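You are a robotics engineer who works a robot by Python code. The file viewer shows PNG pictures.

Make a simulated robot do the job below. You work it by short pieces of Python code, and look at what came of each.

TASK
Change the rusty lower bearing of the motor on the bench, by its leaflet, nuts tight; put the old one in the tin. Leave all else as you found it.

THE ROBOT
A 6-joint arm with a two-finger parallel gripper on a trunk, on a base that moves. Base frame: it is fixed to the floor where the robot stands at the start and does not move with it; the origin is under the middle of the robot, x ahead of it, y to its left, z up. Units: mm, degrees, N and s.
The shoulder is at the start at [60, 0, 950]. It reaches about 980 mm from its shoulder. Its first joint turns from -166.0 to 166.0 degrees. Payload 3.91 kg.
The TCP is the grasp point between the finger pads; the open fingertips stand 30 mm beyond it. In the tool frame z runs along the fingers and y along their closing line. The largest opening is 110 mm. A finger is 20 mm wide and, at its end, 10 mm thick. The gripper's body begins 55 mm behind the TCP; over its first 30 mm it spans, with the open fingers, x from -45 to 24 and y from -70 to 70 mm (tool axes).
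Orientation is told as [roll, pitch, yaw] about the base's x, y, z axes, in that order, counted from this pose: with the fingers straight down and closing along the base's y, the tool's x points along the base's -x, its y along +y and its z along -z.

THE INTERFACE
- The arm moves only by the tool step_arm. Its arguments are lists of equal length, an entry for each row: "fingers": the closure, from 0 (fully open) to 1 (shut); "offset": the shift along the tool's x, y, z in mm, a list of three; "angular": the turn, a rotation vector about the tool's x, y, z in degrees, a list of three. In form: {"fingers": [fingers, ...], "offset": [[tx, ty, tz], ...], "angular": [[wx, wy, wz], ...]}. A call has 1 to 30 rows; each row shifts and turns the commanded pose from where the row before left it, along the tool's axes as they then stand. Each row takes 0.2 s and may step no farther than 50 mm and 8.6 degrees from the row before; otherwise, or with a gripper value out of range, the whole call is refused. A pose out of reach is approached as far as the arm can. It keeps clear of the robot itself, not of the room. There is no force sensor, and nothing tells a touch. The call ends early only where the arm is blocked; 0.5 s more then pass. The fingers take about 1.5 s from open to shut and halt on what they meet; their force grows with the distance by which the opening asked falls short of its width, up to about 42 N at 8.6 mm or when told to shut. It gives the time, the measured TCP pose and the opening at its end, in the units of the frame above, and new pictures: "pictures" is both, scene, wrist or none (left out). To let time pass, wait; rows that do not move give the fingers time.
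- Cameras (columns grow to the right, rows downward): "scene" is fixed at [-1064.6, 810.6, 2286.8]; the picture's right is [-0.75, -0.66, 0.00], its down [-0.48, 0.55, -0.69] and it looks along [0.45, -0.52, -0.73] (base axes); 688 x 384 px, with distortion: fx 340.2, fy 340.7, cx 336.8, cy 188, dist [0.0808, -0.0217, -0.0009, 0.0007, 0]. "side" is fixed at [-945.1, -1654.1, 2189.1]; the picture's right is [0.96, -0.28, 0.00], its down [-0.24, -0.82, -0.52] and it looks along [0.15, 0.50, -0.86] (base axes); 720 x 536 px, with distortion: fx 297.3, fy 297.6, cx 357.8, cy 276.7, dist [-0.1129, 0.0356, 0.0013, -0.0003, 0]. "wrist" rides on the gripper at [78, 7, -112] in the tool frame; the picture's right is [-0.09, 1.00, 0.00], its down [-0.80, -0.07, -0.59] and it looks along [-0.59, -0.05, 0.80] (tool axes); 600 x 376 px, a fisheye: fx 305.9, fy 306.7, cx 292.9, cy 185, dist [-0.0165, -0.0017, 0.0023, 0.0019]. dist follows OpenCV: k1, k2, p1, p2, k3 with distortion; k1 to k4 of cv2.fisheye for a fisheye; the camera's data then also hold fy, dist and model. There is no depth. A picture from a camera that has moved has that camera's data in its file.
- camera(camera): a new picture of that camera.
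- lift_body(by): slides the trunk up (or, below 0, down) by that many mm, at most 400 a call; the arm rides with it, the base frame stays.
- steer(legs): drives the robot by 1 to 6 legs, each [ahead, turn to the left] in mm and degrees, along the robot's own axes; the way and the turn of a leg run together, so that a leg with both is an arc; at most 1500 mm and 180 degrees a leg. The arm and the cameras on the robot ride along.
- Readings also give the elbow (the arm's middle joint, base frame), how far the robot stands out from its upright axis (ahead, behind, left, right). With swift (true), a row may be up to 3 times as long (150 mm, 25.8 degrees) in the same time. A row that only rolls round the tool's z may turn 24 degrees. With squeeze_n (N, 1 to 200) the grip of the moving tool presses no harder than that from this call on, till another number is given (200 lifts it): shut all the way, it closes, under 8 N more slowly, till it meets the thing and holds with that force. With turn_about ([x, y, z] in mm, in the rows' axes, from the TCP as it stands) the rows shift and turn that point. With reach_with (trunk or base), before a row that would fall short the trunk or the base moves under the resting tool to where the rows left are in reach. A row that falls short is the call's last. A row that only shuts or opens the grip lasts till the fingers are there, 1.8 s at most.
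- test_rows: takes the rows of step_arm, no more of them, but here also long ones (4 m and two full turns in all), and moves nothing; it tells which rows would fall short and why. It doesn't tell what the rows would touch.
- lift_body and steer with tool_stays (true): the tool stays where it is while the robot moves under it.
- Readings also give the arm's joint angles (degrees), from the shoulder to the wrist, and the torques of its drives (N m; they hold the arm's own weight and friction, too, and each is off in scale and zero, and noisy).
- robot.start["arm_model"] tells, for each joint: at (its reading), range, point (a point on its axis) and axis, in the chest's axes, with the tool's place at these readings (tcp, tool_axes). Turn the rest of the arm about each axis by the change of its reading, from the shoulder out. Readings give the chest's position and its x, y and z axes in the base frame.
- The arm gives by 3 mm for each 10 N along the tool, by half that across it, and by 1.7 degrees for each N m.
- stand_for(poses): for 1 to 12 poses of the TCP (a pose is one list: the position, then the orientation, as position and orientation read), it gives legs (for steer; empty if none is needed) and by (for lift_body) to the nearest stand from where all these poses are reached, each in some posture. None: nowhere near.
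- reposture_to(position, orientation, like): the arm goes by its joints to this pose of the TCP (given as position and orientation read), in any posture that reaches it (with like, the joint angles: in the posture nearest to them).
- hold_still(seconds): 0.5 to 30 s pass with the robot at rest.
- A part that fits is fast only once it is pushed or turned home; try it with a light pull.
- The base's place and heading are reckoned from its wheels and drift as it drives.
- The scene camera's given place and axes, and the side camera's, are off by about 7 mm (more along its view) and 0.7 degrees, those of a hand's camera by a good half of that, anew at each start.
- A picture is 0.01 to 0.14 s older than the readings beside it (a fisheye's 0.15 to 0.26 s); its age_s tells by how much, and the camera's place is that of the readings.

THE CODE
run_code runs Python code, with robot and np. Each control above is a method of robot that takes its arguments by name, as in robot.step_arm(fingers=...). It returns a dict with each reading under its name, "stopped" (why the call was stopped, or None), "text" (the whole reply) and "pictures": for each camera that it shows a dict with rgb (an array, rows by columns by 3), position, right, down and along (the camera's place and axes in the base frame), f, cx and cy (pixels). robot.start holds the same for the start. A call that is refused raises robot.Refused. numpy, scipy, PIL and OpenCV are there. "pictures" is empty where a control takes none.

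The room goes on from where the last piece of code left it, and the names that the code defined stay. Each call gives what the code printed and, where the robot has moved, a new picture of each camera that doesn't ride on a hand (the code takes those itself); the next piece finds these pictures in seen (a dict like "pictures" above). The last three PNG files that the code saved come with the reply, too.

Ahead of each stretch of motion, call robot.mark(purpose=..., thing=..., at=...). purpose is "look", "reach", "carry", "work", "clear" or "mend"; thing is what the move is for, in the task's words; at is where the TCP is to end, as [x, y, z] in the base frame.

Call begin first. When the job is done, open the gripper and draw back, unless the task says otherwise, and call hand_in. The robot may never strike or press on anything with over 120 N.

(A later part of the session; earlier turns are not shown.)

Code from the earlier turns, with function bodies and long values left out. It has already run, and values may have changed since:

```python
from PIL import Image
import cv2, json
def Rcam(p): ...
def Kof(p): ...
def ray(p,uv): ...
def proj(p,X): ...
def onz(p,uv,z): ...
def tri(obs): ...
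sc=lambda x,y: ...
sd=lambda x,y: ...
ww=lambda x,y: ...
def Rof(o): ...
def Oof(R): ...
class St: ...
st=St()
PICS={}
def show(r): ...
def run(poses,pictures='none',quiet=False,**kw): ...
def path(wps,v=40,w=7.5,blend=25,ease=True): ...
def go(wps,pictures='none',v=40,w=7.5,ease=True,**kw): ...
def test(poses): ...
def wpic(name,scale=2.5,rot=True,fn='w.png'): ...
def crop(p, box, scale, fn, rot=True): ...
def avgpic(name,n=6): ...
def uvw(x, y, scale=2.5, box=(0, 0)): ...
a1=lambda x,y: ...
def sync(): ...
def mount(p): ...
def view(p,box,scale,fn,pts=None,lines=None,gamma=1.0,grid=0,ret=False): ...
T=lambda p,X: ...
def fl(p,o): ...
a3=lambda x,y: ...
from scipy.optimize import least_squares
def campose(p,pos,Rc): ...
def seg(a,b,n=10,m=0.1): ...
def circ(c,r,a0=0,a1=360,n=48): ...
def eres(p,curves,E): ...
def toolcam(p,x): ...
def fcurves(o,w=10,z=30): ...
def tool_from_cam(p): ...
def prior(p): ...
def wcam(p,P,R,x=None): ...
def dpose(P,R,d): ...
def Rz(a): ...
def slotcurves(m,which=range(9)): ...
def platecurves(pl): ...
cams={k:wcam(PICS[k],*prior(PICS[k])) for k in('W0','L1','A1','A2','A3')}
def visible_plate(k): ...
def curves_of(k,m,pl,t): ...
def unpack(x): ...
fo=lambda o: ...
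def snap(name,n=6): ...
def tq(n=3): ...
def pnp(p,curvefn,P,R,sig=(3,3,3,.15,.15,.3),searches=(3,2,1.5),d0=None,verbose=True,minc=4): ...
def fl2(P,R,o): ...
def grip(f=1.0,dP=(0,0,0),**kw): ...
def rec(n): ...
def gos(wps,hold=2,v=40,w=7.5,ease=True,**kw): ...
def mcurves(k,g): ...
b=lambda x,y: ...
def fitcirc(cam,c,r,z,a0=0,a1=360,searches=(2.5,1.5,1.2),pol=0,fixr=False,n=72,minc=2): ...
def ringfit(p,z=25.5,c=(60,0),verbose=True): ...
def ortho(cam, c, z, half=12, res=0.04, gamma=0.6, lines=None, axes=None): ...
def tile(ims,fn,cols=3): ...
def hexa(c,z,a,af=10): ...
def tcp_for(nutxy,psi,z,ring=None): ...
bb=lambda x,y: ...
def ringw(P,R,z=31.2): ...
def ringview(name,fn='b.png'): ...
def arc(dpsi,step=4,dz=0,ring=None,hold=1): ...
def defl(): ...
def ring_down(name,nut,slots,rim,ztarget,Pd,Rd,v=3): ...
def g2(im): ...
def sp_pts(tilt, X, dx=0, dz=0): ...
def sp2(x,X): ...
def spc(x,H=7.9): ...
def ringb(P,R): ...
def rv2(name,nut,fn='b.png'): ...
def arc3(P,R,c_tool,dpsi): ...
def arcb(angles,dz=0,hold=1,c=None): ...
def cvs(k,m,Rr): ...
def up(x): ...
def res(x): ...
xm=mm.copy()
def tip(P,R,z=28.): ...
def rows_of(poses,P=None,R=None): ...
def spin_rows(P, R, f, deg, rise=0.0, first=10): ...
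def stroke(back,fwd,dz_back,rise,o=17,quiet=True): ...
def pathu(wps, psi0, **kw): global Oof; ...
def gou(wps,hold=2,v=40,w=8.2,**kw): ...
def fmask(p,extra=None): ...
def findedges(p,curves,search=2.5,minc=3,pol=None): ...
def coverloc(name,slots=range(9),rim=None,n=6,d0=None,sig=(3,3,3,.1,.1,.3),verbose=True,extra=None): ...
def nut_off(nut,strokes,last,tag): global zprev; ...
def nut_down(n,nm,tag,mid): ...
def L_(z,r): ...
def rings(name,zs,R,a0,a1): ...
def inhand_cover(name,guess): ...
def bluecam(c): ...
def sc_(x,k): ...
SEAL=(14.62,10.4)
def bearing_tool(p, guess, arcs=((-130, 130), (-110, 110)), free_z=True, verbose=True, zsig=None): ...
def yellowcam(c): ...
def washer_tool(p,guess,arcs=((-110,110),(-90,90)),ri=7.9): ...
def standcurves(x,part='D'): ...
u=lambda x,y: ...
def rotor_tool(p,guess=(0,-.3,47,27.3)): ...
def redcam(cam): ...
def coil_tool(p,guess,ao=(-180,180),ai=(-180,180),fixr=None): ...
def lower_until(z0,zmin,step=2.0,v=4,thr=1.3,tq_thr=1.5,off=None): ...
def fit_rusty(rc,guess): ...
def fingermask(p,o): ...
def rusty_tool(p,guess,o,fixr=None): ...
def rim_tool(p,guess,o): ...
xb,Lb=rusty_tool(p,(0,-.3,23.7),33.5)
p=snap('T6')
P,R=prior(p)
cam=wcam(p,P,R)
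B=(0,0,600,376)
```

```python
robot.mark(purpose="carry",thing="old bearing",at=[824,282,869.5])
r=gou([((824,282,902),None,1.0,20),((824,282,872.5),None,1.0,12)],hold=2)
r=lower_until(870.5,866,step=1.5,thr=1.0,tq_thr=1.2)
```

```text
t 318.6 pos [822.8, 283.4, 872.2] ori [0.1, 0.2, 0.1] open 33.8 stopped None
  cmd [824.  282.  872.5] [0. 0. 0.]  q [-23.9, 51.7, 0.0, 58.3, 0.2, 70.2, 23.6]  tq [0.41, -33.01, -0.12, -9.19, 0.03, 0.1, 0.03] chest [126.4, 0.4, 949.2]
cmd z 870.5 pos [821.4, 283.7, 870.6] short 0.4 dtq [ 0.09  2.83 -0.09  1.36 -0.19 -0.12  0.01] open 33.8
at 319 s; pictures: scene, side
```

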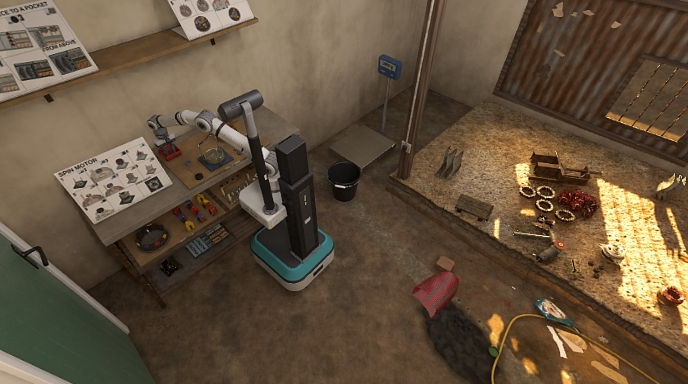

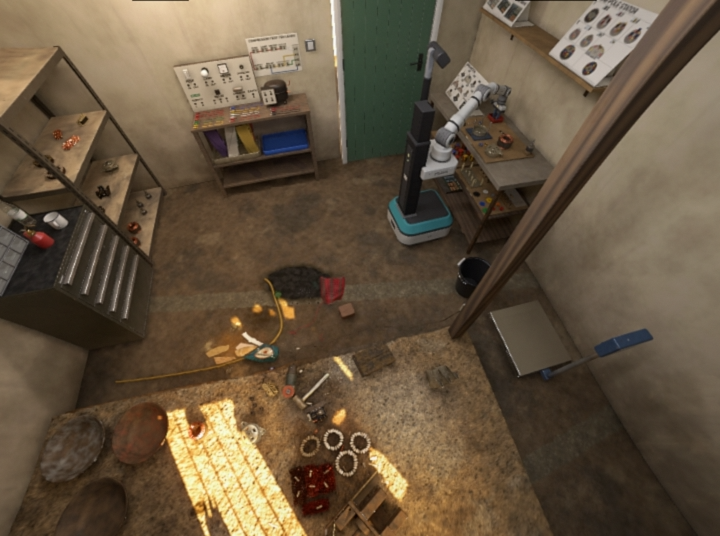

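```python
robot.mark(purpose="clear",thing="old bearing",at=[824,282,910])
r=run([(st.P.copy(),st.R.copy(),fo(47))]*2,quiet=True); snap('T7')
def bearing_world(cam,guess):
    b=bluecam(cam); b.pop('mask',None); x=np.array(guess[:2],float); z=guess[2]
    cf=lambda x:[circ([*x,z],SEAL[0],0,360,40),circ([*x,z],SEAL[1],0,360,40)]
    for sr in(3,2,1.2):
        E=findedges(b,cf(x),search=sr,minc=8); f=least_squares(lambda x:eres(b,cf(x),E)/.3,x,loss='soft_l1');x=f.x
    return x,np.std(f.fun)*.3
g=onz(cams['T1'],uvw(333,402,2,(0,0,600,376)),843); print(g); NB=bearing_world(cams['T1'],g)[0]; print(NB)
r=gou([((824,282,908),None,fo(47),25)],hold=0,quiet=True)
robot.mark(purpose="reach",thing="new bearing",at=[NB[0]+1.3,NB[1]-.5,868.3])
r=gou([((770,276,922),None,fo(50),35),((NB[0]+8,NB[1],910),None,fo(50),35),((NB[0]+1.3,NB[1]-.5,888),None,fo(50),15)],hold=3)
p=snap('U1'); xb=bearing_tool(p,(0,0,st.last['position'][2]-843),arcs=((-180,180),(-180,180)),zsig=0.3)
view(toolcam(p,xm),(0,0,600,376),2,'a.png',gamma=0.7,lines=[circ(xb,SEAL[0])])
view(PICS['T7'],(180,100,440,330),3,'b.png',gamma=0.7)
```

```text
[670.17 262.77 843.  ]
[670.89 263.85]
t 323.2 pos [670.8, 263.6, 888.3] ori [0.1, 0.2, 0.1] open 49.6 stopped None
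  cmd [672.19 263.35 888.  ] [0. 0. 0.]  q [-28.4, 29.6, 0.0, 96.2, 0.2, 54.3, 28.1]  tq [0.62, -23.98, -0.3, -8.68, 0.08, 0.16, 0.05] chest [126.4, 0.4, 949.1]
bearing in tool [-1.19  0.86 44.91] rms 0.11 81
at 323 s; pictures: scene, side, a.png, b.png
```

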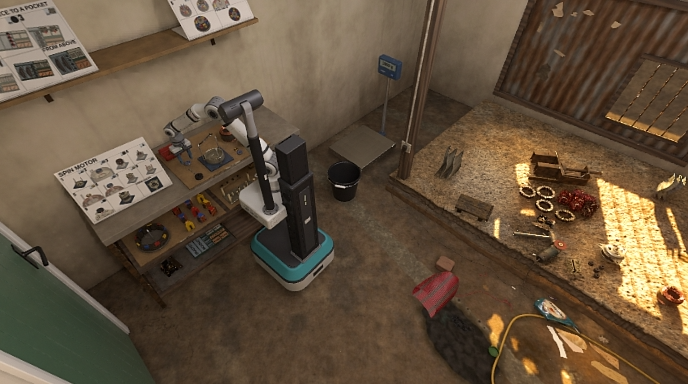

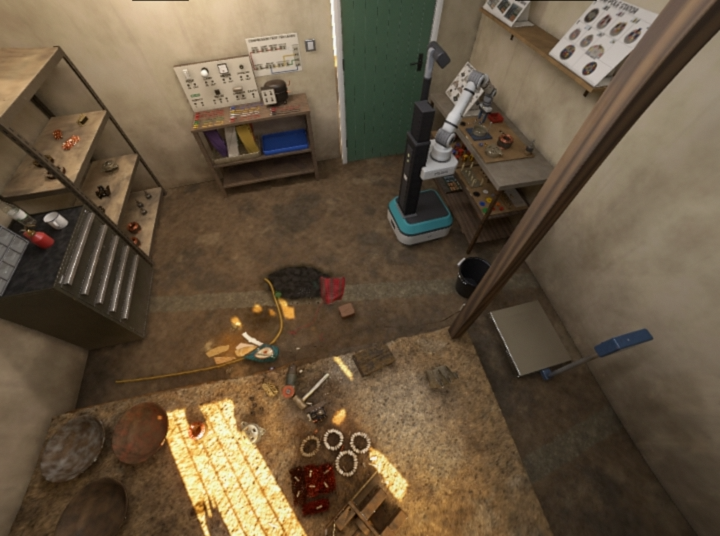

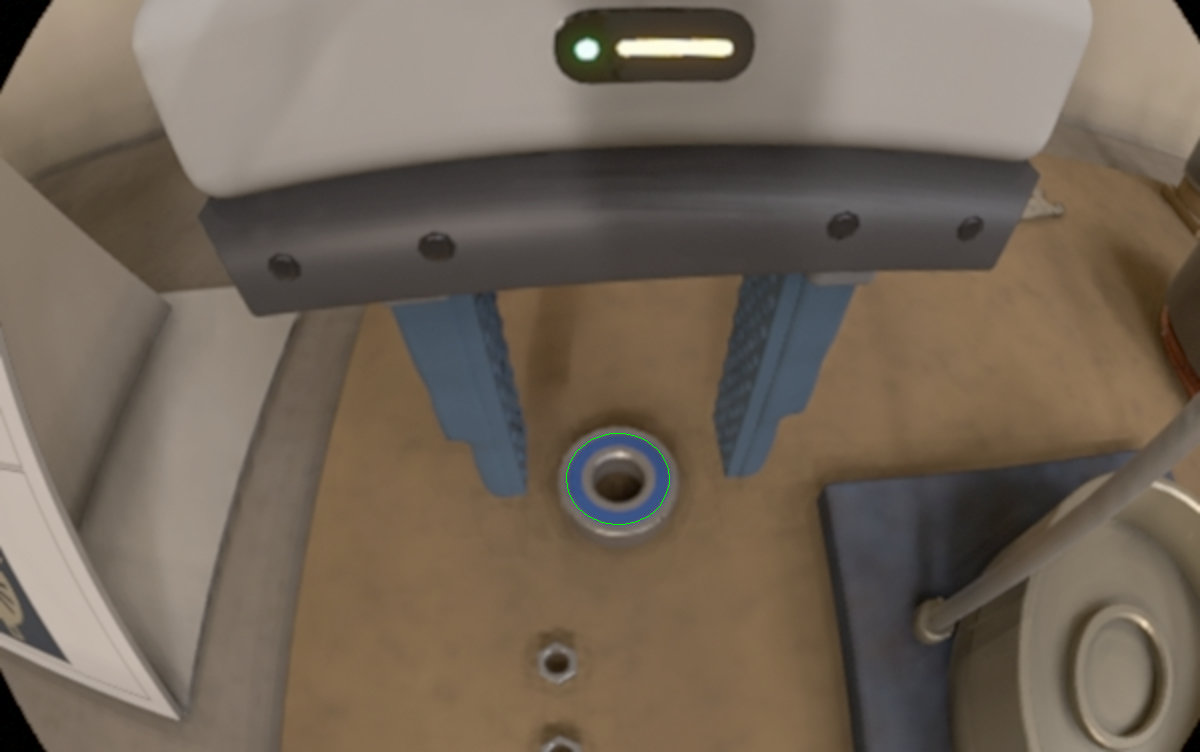

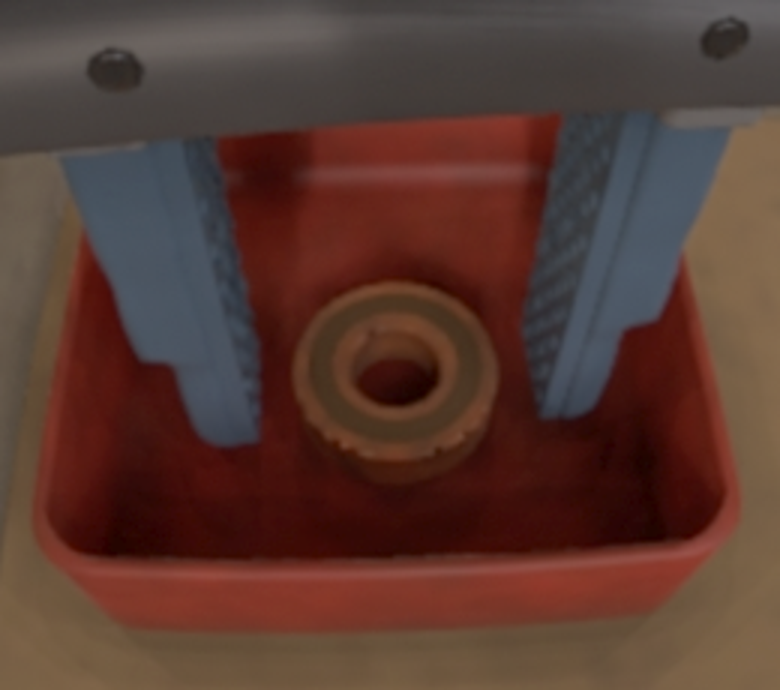

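```python
r=gou([((673.6,264.5,868.5),None,fo(46),8)],hold=1)
r=grip(1.0); r=run([(st.P,st.R,1.0)],quiet=True); rec('nb_on')
p=snap('U2'); xb=bearing_tool(p,(0,-.3,25.4)); xb=bearing_tool(p,(0,-.3,25.4),zsig=.1)
```

```text
t 324.4 pos [671.9, 265.2, 868.0] ori [0.1, 0.2, 0.1] open 45.8 stopped None
  cmd [673.6 264.5 868.5] [0. 0. 0.]  q [-28.4, 31.3, 0.0, 96.8, 0.2, 52.1, 28.1]  tq [0.31, -24.41, -0.35, -8.02, 0.05, -0.04, 0.06] chest [126.4, 0.4, 949.1]
t 325.2 pos [672.1, 265.3, 868.3] ori [0.1, 0.2, 0.1] open 33.6 stopped None
  cmd [673.6 264.5 868.5] [0. 0. 0.]  q [-28.4, 31.3, 0.0, 96.7, 0.2, 52.2, 28.1]  tq [0.25, -24.47, -0.04, -8.39, 0.04, -0.02, 0.05] chest [126.4, 0.5, 949.1]
bearing in tool [ 0.62 -0.23 25.55] rms 0.11 81
bearing in tool [ 0.69 -0.22 25.42] rms 0.11 81
at 326 s; pictures: scene, side
```

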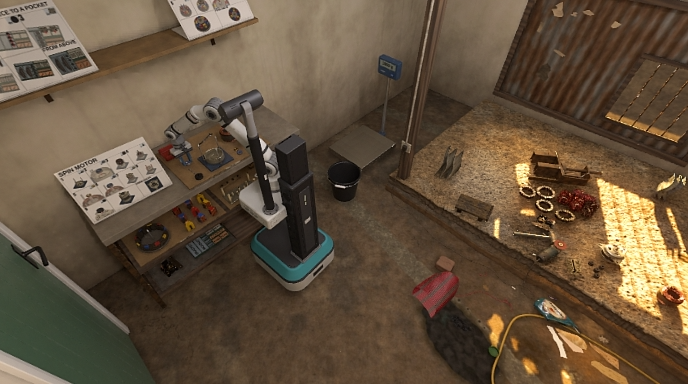

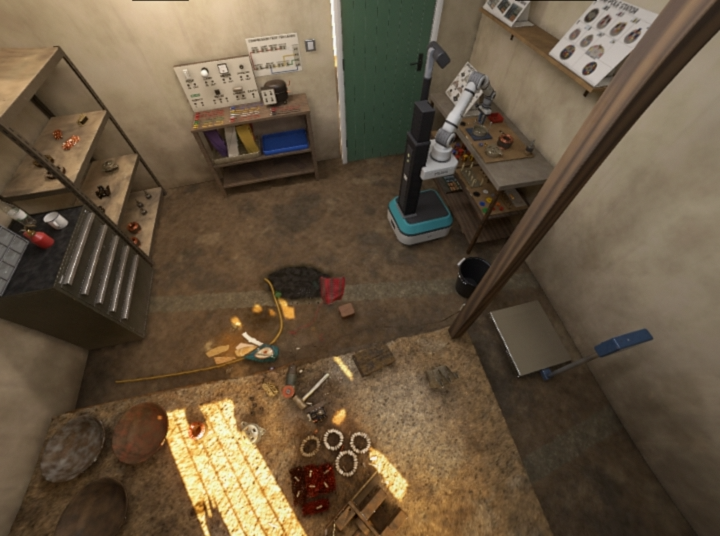

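```python
robot.mark(purpose="carry",thing="new bearing",at=[580.6,127.85,891.5])
r=gou([((673.6,264.5,930),None,1.0,30),((668,256,1014),(0,0,-8),1.0,42),((590,140,1016),(0,0,-50),1.0,42),((580.6,127.85,985),(0,0,-60),1.0,30),((580.6,127.85,935),(0,0,-63.25),1.0,30),((580.6,127.85,900),None,1.0,14)],hold=3)
p=snap('U3'); xb=bearing_tool(p,(0.6,-.3,25.5),zsig=.1)
for n,z,o in (('T3',12,46.6),('T4',12,43.7),('T5',21.9,33.8),('U3',21.4,33.6)): print(n,end=' '); rim_tool(PICS[n],(0,-.4,z),o)
tile([view(toolcam(PICS[n],xm),(250,170,375,295),6,None,ret=True,gamma=.7) for n in ('T5','U3')],'a.png',2)
```

```text
t 329.4 pos [579.0, 127.6, 899.6] ori [0.0, -0.1, -63.1] open 33.6 stopped None
  cmd [580.6  127.85 900.  ] [  0.     0.   -63.25]  q [-18.0, 12.0, 0.0, 121.6, 0.0, 46.4, 81.1]  tq [0.37, -16.71, -0.13, -8.06, 0.04, 0.12, 0.03] chest [126.4, 0.4, 949.1]
bearing in tool [ 0.67 -0.22 25.5 ] rms 0.13 81
T3 rim [-0.56 -0.49 12.   55.97 53.13] 0.25 69
T4 rim [-0.24 -0.21 12.   55.98 53.03] 0.27 71
T5 rim [ 0.71 -1.2  21.9  56.65 52.21] 0.33 81
U3 rim [ 0.26 -0.36 21.4  55.51 52.64] 0.41 81
at 329 s; pictures: scene, side, a.png
```

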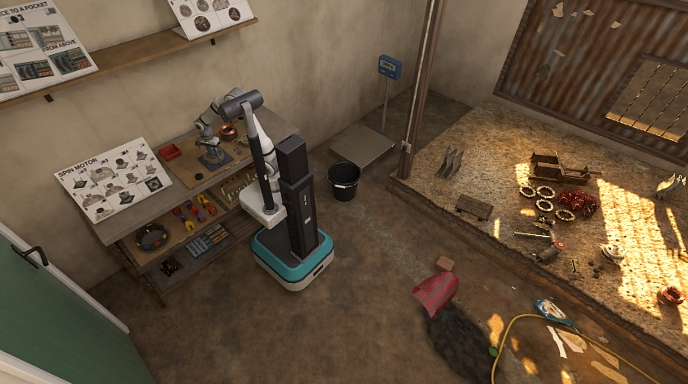

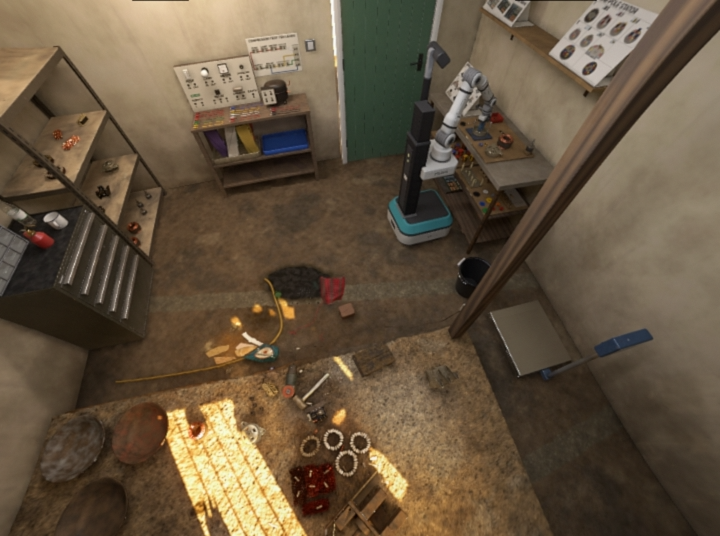

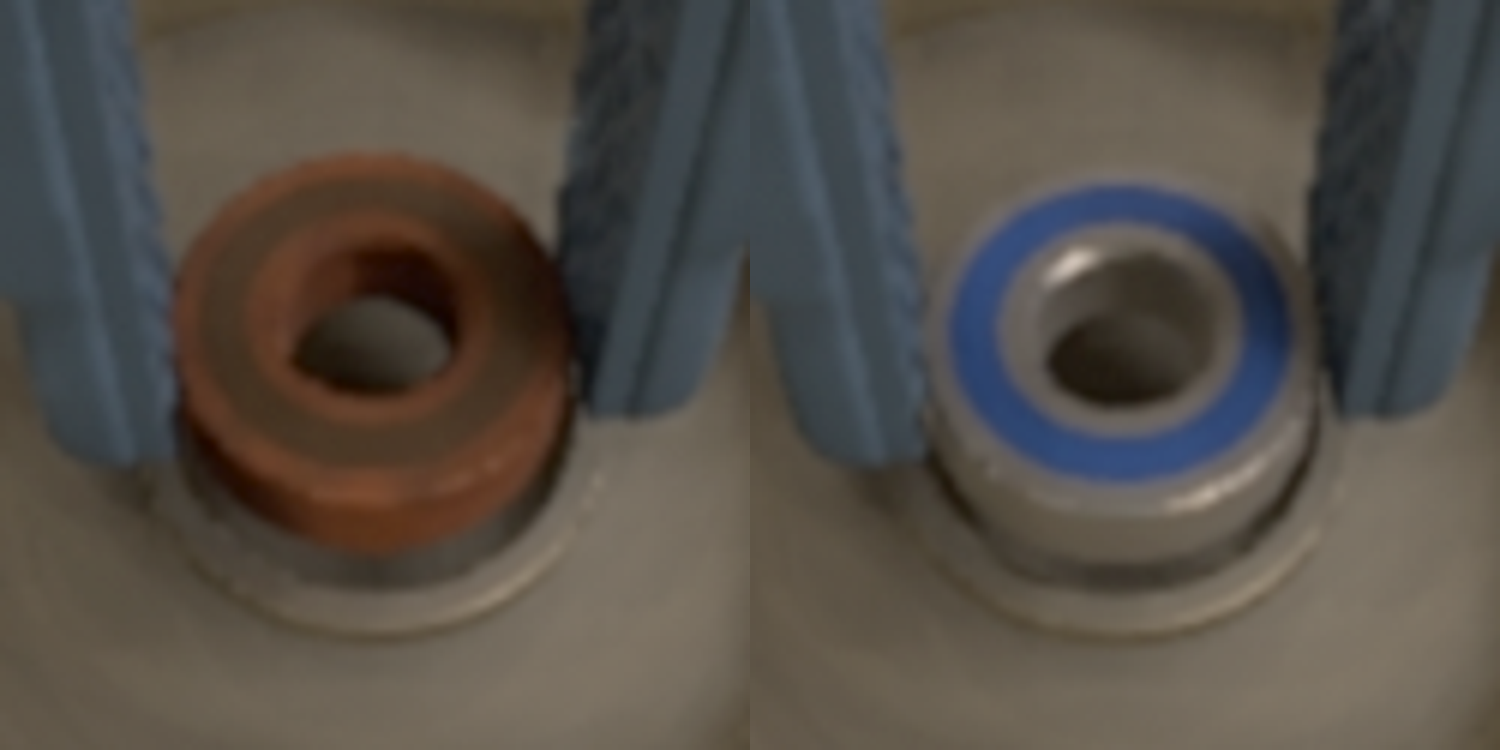

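```python
robot.mark(purpose="work",thing="new bearing",at=[580.6,127.85,891.5])
r=lower_until(894.5,888.5,step=2.0,v=2.5,thr=1.3,tq_thr=1.6)
p=snap('U4'); xb=bearing_tool(p,(0.6,-.3,25.5)); 
z=st.last['position'][2]; rim_tool(p,(0,-.4,z-877.8),33.6)
tile([view(toolcam(PICS[n],xm),(250,170,375,295),6,None,ret=True,gamma=.7) for n in ('T3','U4')],'a.png',2)
```

```text
cmd z 894.5 pos [579.3, 128.6, 894.9] short 0.8 dtq [ 0.03  0.94 -0.18  0.76 -0.01 -0.22  0.02] open 33.6
cmd z 892.5 pos [578.7, 128.7, 893.4] short 1.3 dtq [-0.18  0.09 -0.16  0.16  0.04 -0.04  0.  ] open 33.6
cmd z 890.5 pos [579.4, 128.4, 891.1] short 1.0 dtq [-0.09  2.22 -0.2   1.02  0.   -0.15  0.01] open 33.6
cmd z 888.5 pos [579.4, 128.4, 891.1] short 3.0 dtq [-0.09  3.84 -0.18  2.87  0.04 -0.48 -0.01] open 33.6
bearing in tool [ 0.49 -0.24 25.74] rms 0.15 81
rim [ 0.46 -0.51 13.3  55.79 52.94] 0.39 72
at 333 s; pictures: scene, side, a.png
```

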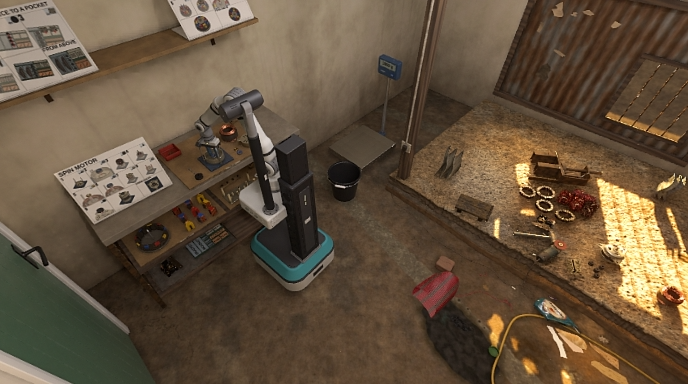

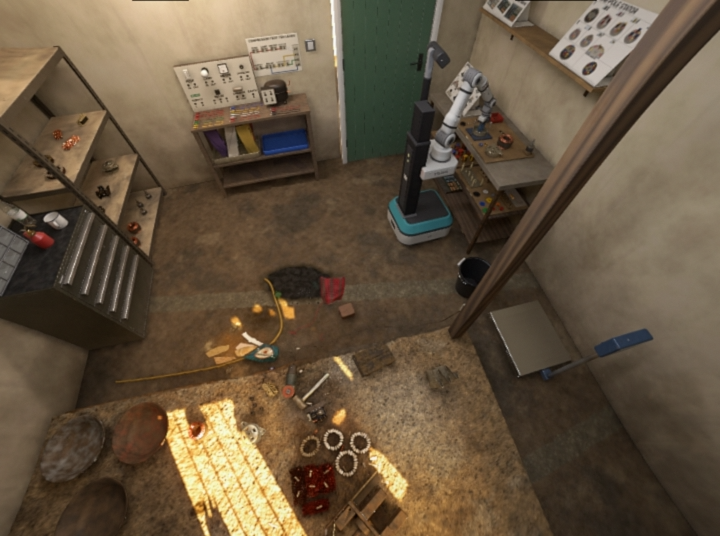

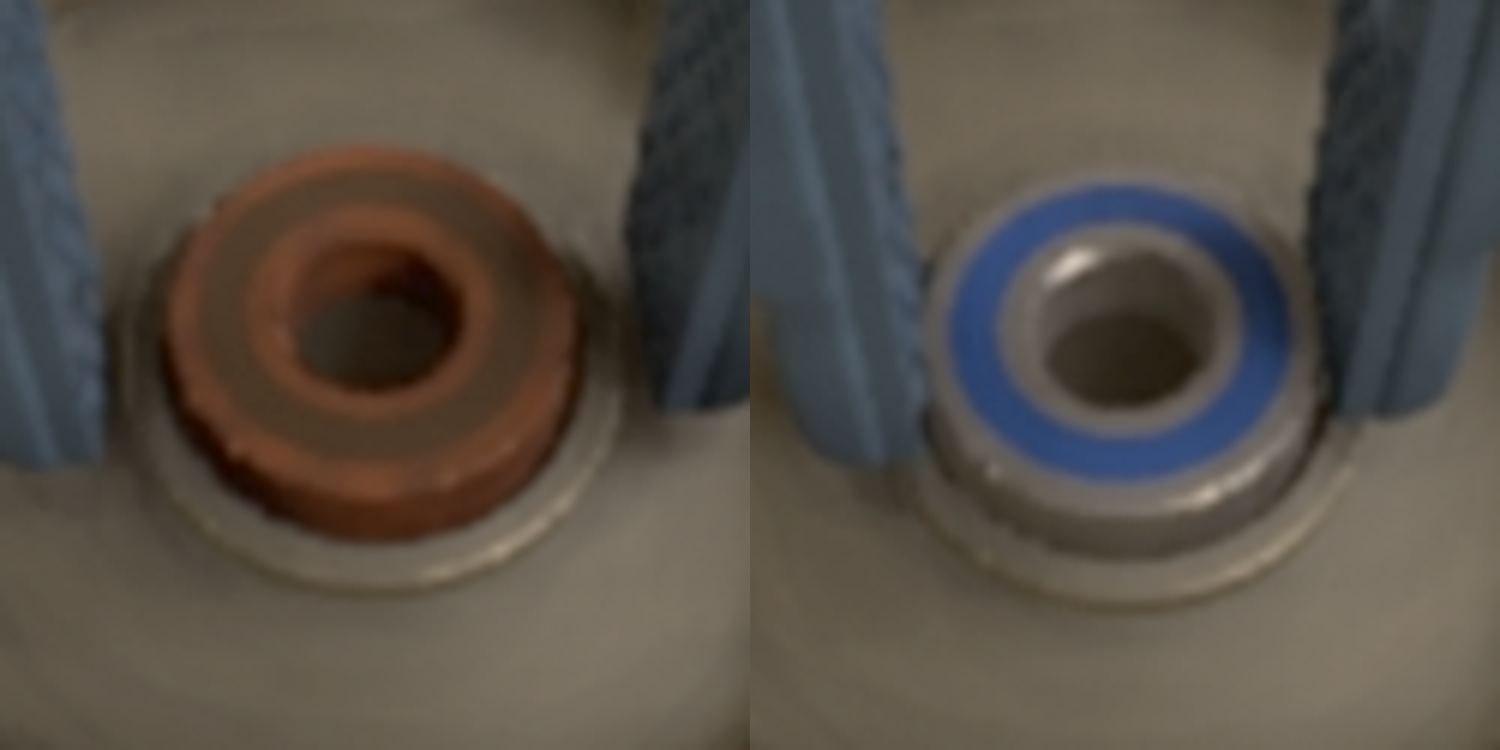

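```python
r=gou([((580.6,127.85,885.5),None,1.0,2)],hold=2); p=snap('U5'); xb=bearing_tool(p,(0.6,-.3,25.5),zsig=.1); rim_tool(p,(0,-.4,13.3),33.6)
r=gou([((580.6,127.85,892.8),None,1.0,3)],hold=2); p=snap('U6'); xb=bearing_tool(p,(0.6,-.3,25.5),zsig=.1); rim_tool(p,(0,-.4,13.3),33.6)
tile([view(toolcam(PICS[n],xm),(250,170,375,295),4,None,ret=True,gamma=.7) for n in ('U4','U5','U6')],'a.png',3)
def shift(a,b,box):
    f=lambda n:np.array(Image.fromarray(PICS[n]['rgb'].astype(np.uint8)).rotate(180).crop(box).convert('L'),np.float32)
    w=np.eye(2,3,dtype=np.float32)
    cc,w=cv2.findTransformECC(f(a),f(b),w,cv2.MOTION_TRANSLATION,(3,100,1e-6),None,1); return w[:,2].round(2),round(cc,3)
for b in ('U5','U6'): print(b,'front rim',shift('U4',b,(230,300,400,350)),'seat',shift('U4',b,(285,264,340,280)),'bearing',shift('U4',b,(285,205,340,250)))
```

```text
t 333.8 pos [579.3, 128.3, 890.8] ori [0.4, 0.0, -63.0] open 33.6 stopped None
  cmd [580.6  127.85 885.5 ] [  0.     0.   -63.25]  q [-17.9, 12.9, 0.0, 122.1, 0.1, 44.7, 81.0]  tq [0.94, -9.23, -0.23, -2.73, -0.18, 0.11, -0.01] chest [124.8, 1.0, 950.6]
bearing in tool [ 0.53 -0.22 25.47] rms 0.13 81
rim [ 0.19 -0.52 13.3  55.97 53.11] 0.41 75
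t 335.1 pos [577.9, 128.8, 892.3] ori [0.1, 0.0, -63.2] open 33.6 stopped None
  cmd [580.6  127.85 892.8 ] [  0.     0.   -63.25]  q [-17.9, 12.7, 0.0, 122.1, 0.1, 45.1, 81.0]  tq [0.57, -16.38, -0.31, -7.62, -0.13, 0.07, 0.03] chest [124.4, 0.8, 949.7]
bearing in tool [ 0.51 -0.21 25.49] rms 0.13 81
rim [ 1.27 -0.25 13.3  54.91 52.11] 0.26 66
U5 front rim (array([-0.27, -0.02], dtype=float32), 0.997) seat (array([-0.24, -0.07], dtype=float32), 0.981) bearing (array([-0.07, -0.24], dtype=float32), 0.991)
U6 front rim (array([-1.68,  0.55], dtype=float32), 0.995) seat (array([-1.89,  0.83], dtype=float32), 0.99) bearing (array([-0.11, -0.25], dtype=float32), 0.986)
at 335 s; pictures: scene, side, a.png
```

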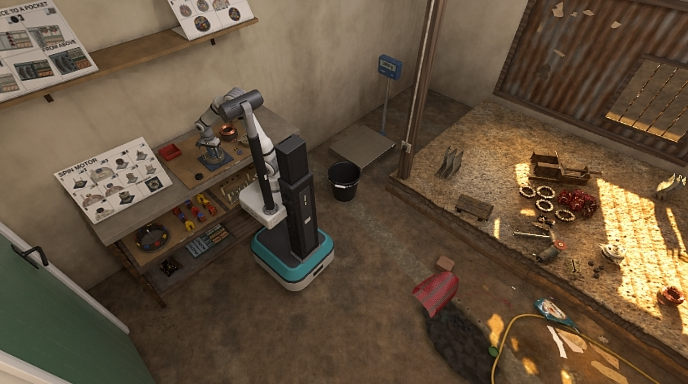

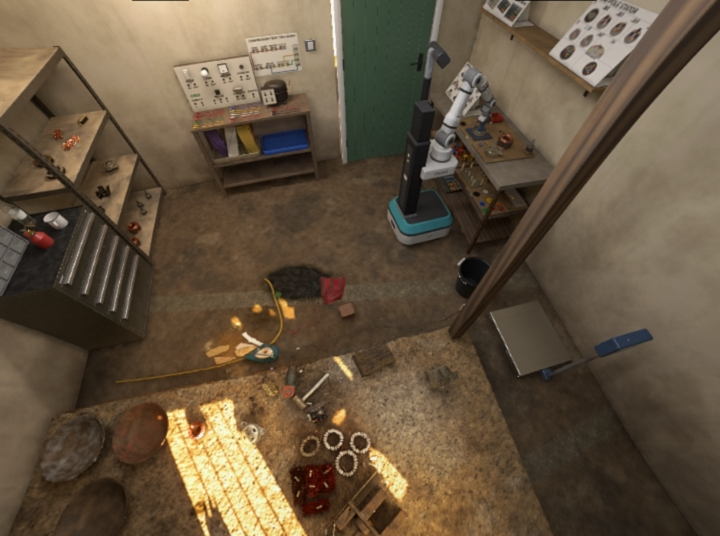

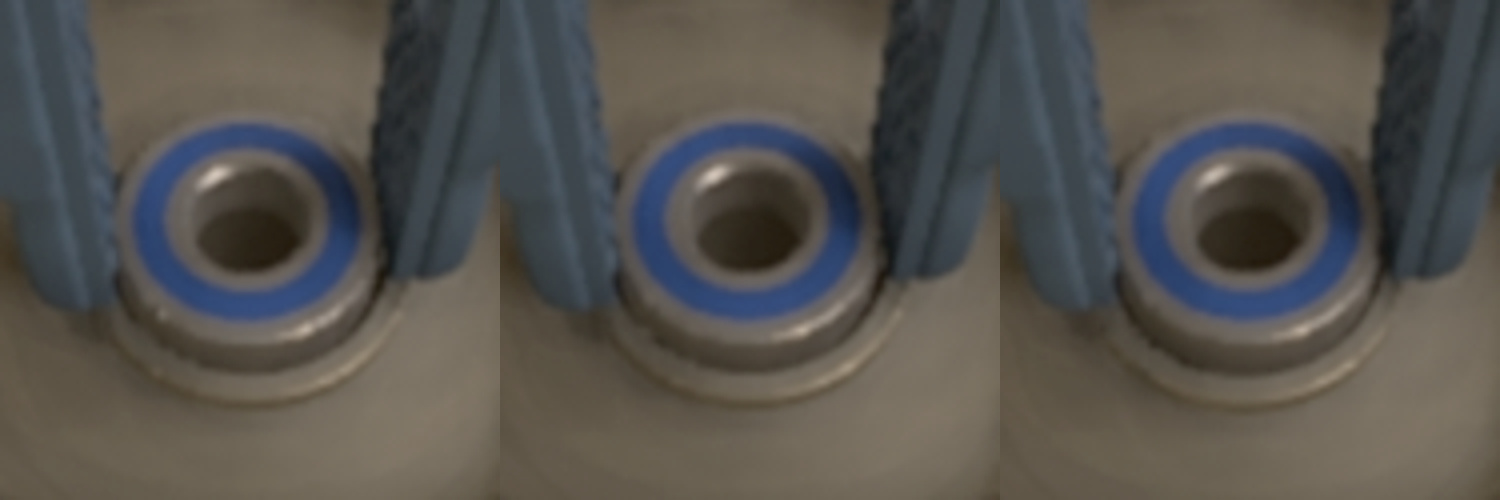

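```python
r=gou([((581.2,128.15,900),None,1.0,4)],hold=2); p=snap('U7')
print('vs U3: front rim',shift('U3','U7',(230,300,400,350)),'seat',shift('U3','U7',(285,268,340,284)),'bearing',shift('U3','U7',(285,205,340,250)))
rim_tool(p,(0,-.4,21.4),33.6)
```

```text
t 336.4 pos [580.9, 129.0, 901.0] ori [0.0, 0.0, -63.2] open 33.6 stopped None
  cmd [581.2  128.15 900.  ] [  0.     0.   -63.25]  q [-18.0, 12.1, 0.0, 121.5, 0.0, 46.3, 81.0]  tq [0.51, -16.09, -0.17, -7.55, 0.04, 0.03, 0.03] chest [124.4, 0.7, 949.7]
vs U3: front rim (array([1.11, 0.23], dtype=float32), 0.99) seat (array([0.99, 0.17], dtype=float32), 0.953) bearing (array([-0.07, -0.26], dtype=float32), 0.991)
rim [ 0.51 -0.7  21.4  55.89 52.8 ] 0.48 91
at 336 s; pictures: scene, side
```

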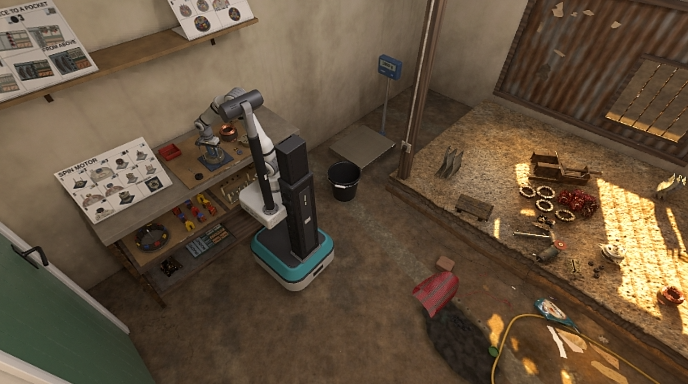

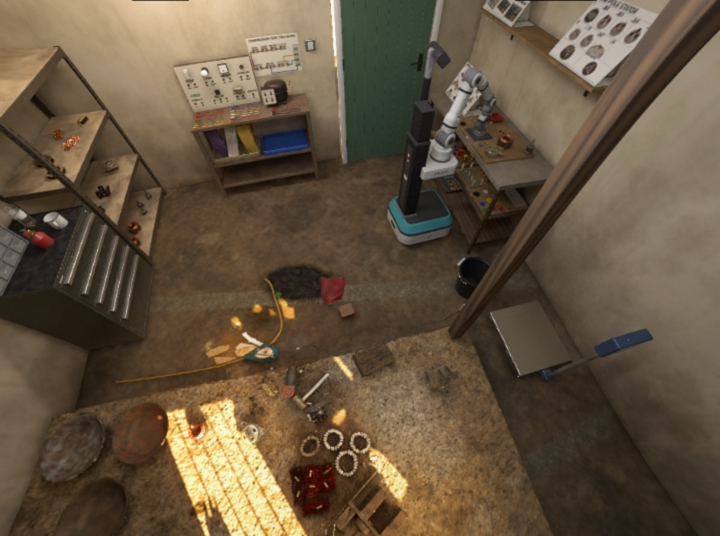

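```python
r=gou([((580.7,127.9,892),None,1.0,3),((580.7,127.9,882),None,1.0,2.5)],hold=2); p=snap('U8'); xb=bearing_tool(p,(0.6,-.3,25.5))
r=gou([((580.7,127.9,890.2),None,1.0,3)],hold=1); p=snap('U9'); xb=bearing_tool(p,(0.6,-.3,25.5))
r=gou([((580.7,127.9,892.3),None,1.0,2)],hold=2); p=snap('U10'); xb=bearing_tool(p,(0.6,-.3,25.5))
for b in ('U8','U9','U10'): print(b,'front rim',shift('U4',b,(230,300,400,350)),'seat',shift('U4',b,(285,264,340,280)),'bearing',shift('U4',b,(285,205,340,250)))
tile([view(toolcam(PICS[n],xm),(250,170,375,295),4,None,ret=True,gamma=.7) for n in ('U8','U9','U10')],'a.png',3)
```

```text
t 338.5 pos [579.9, 127.3, 890.3] ori [0.3, 0.0, -63.1] open 33.6 stopped None
  cmd [580.7 127.9 882. ] [  0.     0.   -63.25]  q [-17.9, 13.0, 0.0, 122.1, 0.1, 44.7, 81.0]  tq [0.64, -7.16, -0.31, -1.7, -0.21, -0.04, 0.04] chest [124.6, -0.0, 950.6]
bearing in tool [ 0.62 -0.22 24.43] rms 0.14 81
t 339.6 pos [579.7, 127.0, 890.2] ori [0.2, 0.0, -63.1] open 33.6 stopped None
  cmd [580.7 127.9 890.2] [  0.     0.   -63.25]  q [-17.9, 12.9, 0.0, 122.2, 0.1, 44.8, 80.9]  tq [1.14, -14.59, -0.32, -5.8, 0.0, 0.25, 0.01] chest [125.4, 1.2, 950.1]
bearing in tool [ 0.7  -0.2  24.26] rms 0.12 81
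t 340.7 pos [579.5, 128.0, 893.5] ori [0.0, 0.0, -63.1] open 33.6 stopped None
  cmd [580.7 127.9 892.3] [  0.     0.   -63.25]  q [-17.9, 12.8, 0.0, 122.0, 0.0, 45.2, 81.0]  tq [0.15, -16.49, -0.22, -7.69, 0.05, -0.02, 0.04] chest [125.6, 1.2, 950.2]
bearing in tool [ 0.65 -0.22 24.32] rms 0.15 81
U8 front rim (array([ 0.03, -0.23], dtype=float32), 0.99) seat (array([-0.34, -0.53], dtype=float32), 0.97) bearing (array([-0.07, -1.02], dtype=float32), 0.992)
U9 front rim (array([ 0.08, -0.17], dtype=float32), 0.994) seat (array([-0.03, -0.43], dtype=float32), 0.985) bearing (array([-0.06, -1.04], dtype=float32), 0.992)
U10 front rim (array([-0.82,  0.78], dtype=float32), 0.995) seat (array([-0.99,  0.85], dtype=float32), 0.987) bearing (array([-0.12, -1.  ], dtype=float32), 0.99)
at 341 s; pictures: scene, side, a.png
```

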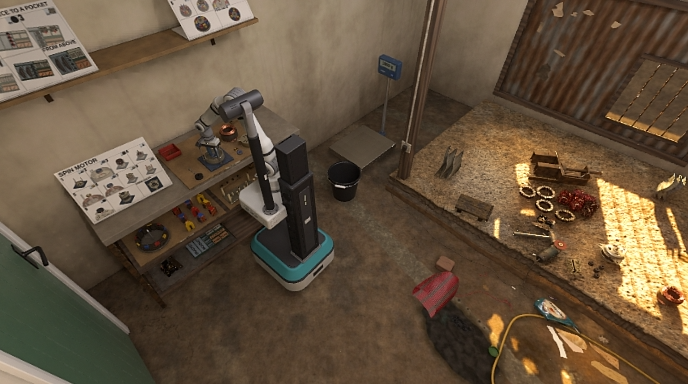

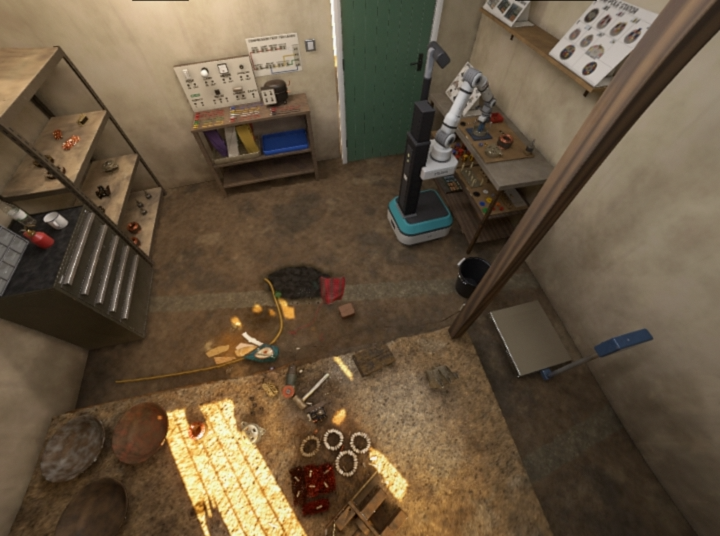

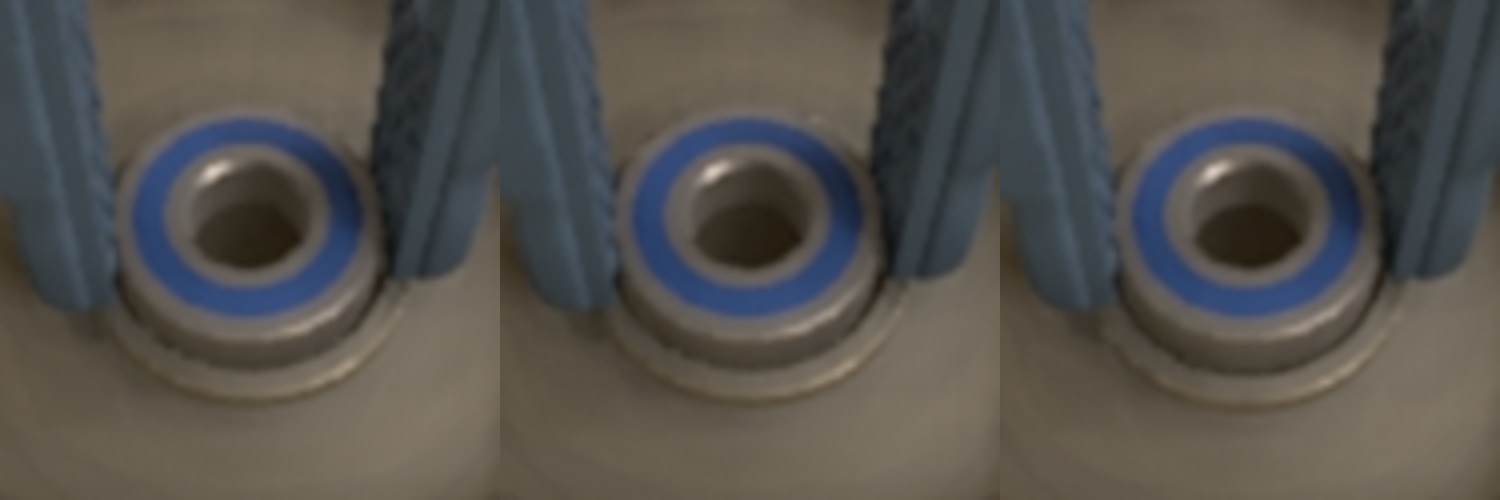

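```python
r=gou([((580.9,128.1,888.0),None,1.0,2.5)],hold=1); rec('nb_down')
robot.mark(purpose="clear",thing="new bearing",at=[580.9,128.1,930])
r=run([(np.array([580.9,128.1,890.0]),st.R.copy(),1.0)]+[(np.array([580.9,128.1,890.0]),st.R.copy(),fo(46))]*2,quiet=True)
r=gou([((580.7,128.4,930),None,fo(46),20)],hold=2)
p=snap('U11'); z=r['position'][2]; xb=bearing_tool(p,(0.6,-.3,z-866),arcs=((-180,180),(-180,180))); xb=bearing_tool(p,(0.6,-.3,z-866),arcs=((-180,180),(-180,180)),zsig=.05); rim_tool(p,(0,-.4,z-878.4),46)
print('T2:'); rusty_tool(PICS['T2'],(0,-.4,63.7),46.6); rim_tool(PICS['T2'],(0,-.4,51.3),46.6)
print('front rim',shift('T2','U11',(230,310,400,355)),'seat',shift('T2','U11',(288,284,338,296)))
tile([view(toolcam(PICS[n],xm),(260,205,365,310),7,None,ret=True,gamma=.7) for n in ('T2','U11')],'a.png',2)
```

```text
t 341.6 pos [580.1, 128.5, 890.8] ori [0.1, 0.0, -63.1] open 33.6 stopped None
  cmd [580.9 128.1 888. ] [  0.     0.   -63.25]  q [-17.9, 13.0, 0.0, 122.1, 0.0, 44.8, 81.0]  tq [0.35, -14.19, -0.06, -6.44, 0.05, -0.22, 0.03] chest [125.2, 1.1, 950.3]
t 343.8 pos [578.5, 128.6, 930.3] ori [0.1, 0.0, -63.1] open 45.6 stopped None
  cmd [580.7 128.4 930. ] [  0.     0.   -63.25]  q [-18.0, 9.4, 0.0, 119.5, 0.0, 51.0, 81.1]  tq [0.17, -14.99, -0.1, -7.91, 0.04, -0.06, 0.03] chest [125.5, 1.2, 950.2]
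bearing in tool [-0.24 -0.17 63.85] rms 0.12 81
bearing in tool [-0.44 -0.19 64.29] rms 0.12 81
rim [ 0.53 -0.25 51.9  55.87 51.76] 0.27 88
T2:
rusty [-0.26 -0.42 63.71 14.23 10.85] 0.46 126
rim [ 0.39 -0.58 51.3  55.84 51.84] 0.34 88
front rim (array([-0.32,  0.32], dtype=float32), 0.979) seat (array([0.03, 0.12], dtype=float32), 0.887)
at 344 s; pictures: scene, side, a.png
```

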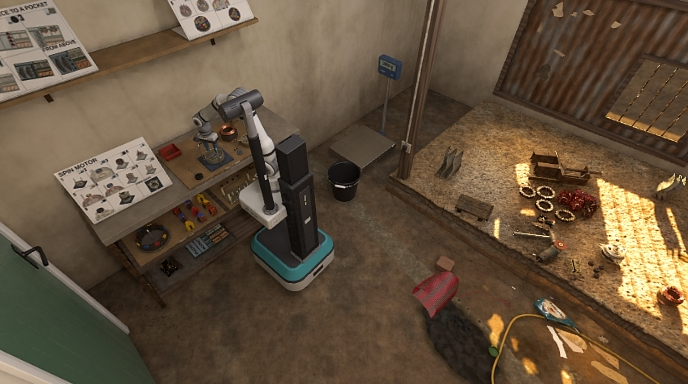

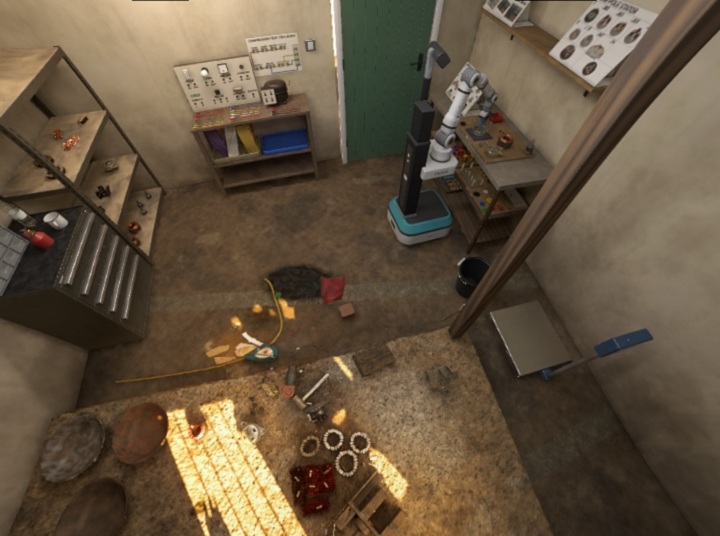

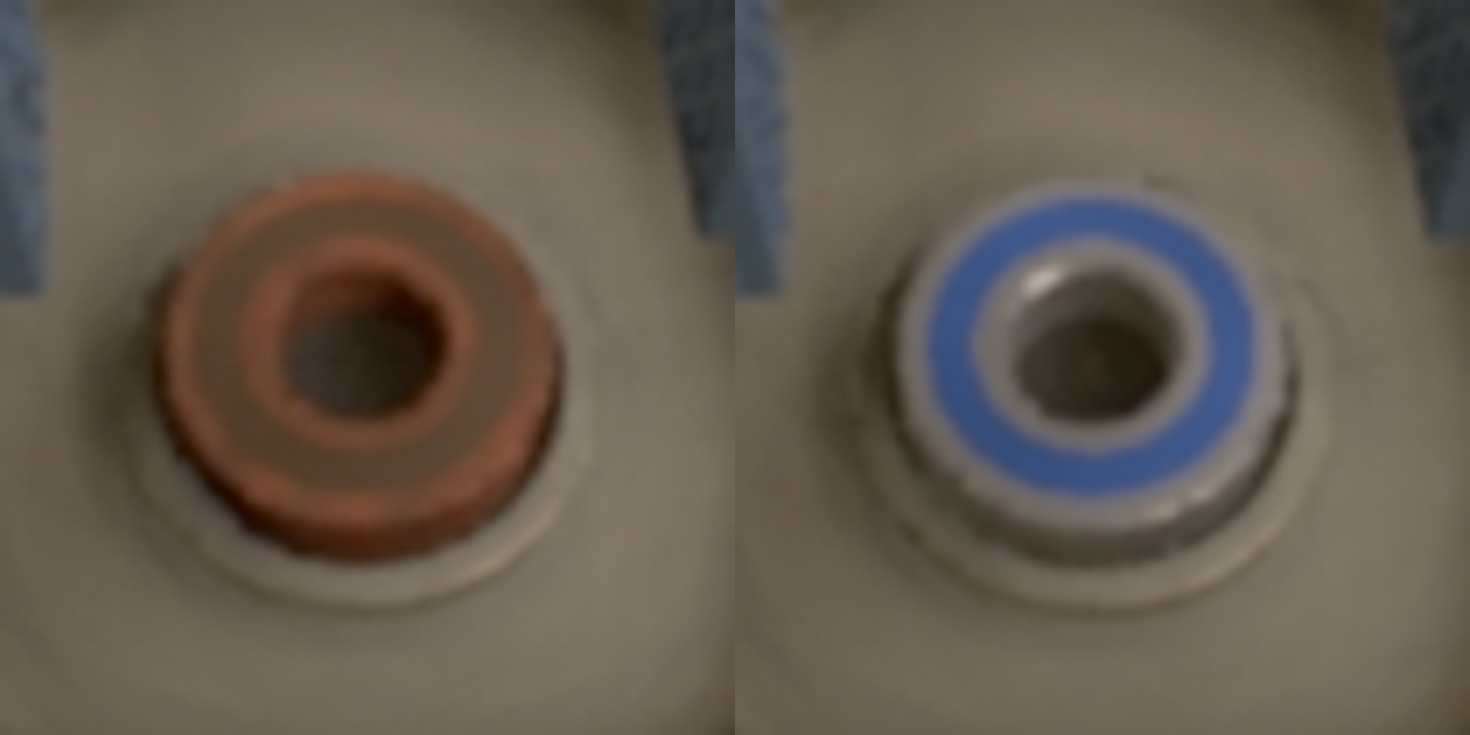

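```python
robot.mark(purpose="reach",thing="stator",at=[690,-60,919.8])
r=gou([((580.7,128.4,1012),(0,0,-52),fo(46),40),((670,-25,1010),(0,0,-8),0.0,45),((690,-60,975),(0,0,0),0.0,30),((690,-60,946),(0,0,0),0.0,18)],hold=3)
p=snap('V1'); x,L=coil_tool(p,(0,0,23.5+r['position'][2]-920.3,51.2,31.6))
view(toolcam(p,xm),(150,100,470,376),3,'a.png',lines=L,gamma=.7)
```

```text
t 347.1 pos [688.7, -58.9, 946.9] ori [0.1, -0.1, -0.3] open 109.3 stopped None
  cmd [690. -60. 946.] [0. 0. 0.]  q [6.8, 19.9, 0.0, 101.6, 0.2, 58.4, -6.7]  tq [0.33, -20.74, -0.23, -8.8, 0.06, 0.07, 0.06] chest [125.6, 1.2, 950.2]
coil in tool [-0.83 -0.72 50.1  51.91 32.02] rms 0.65 141
at 347 s; pictures: scene, side, a.png
```

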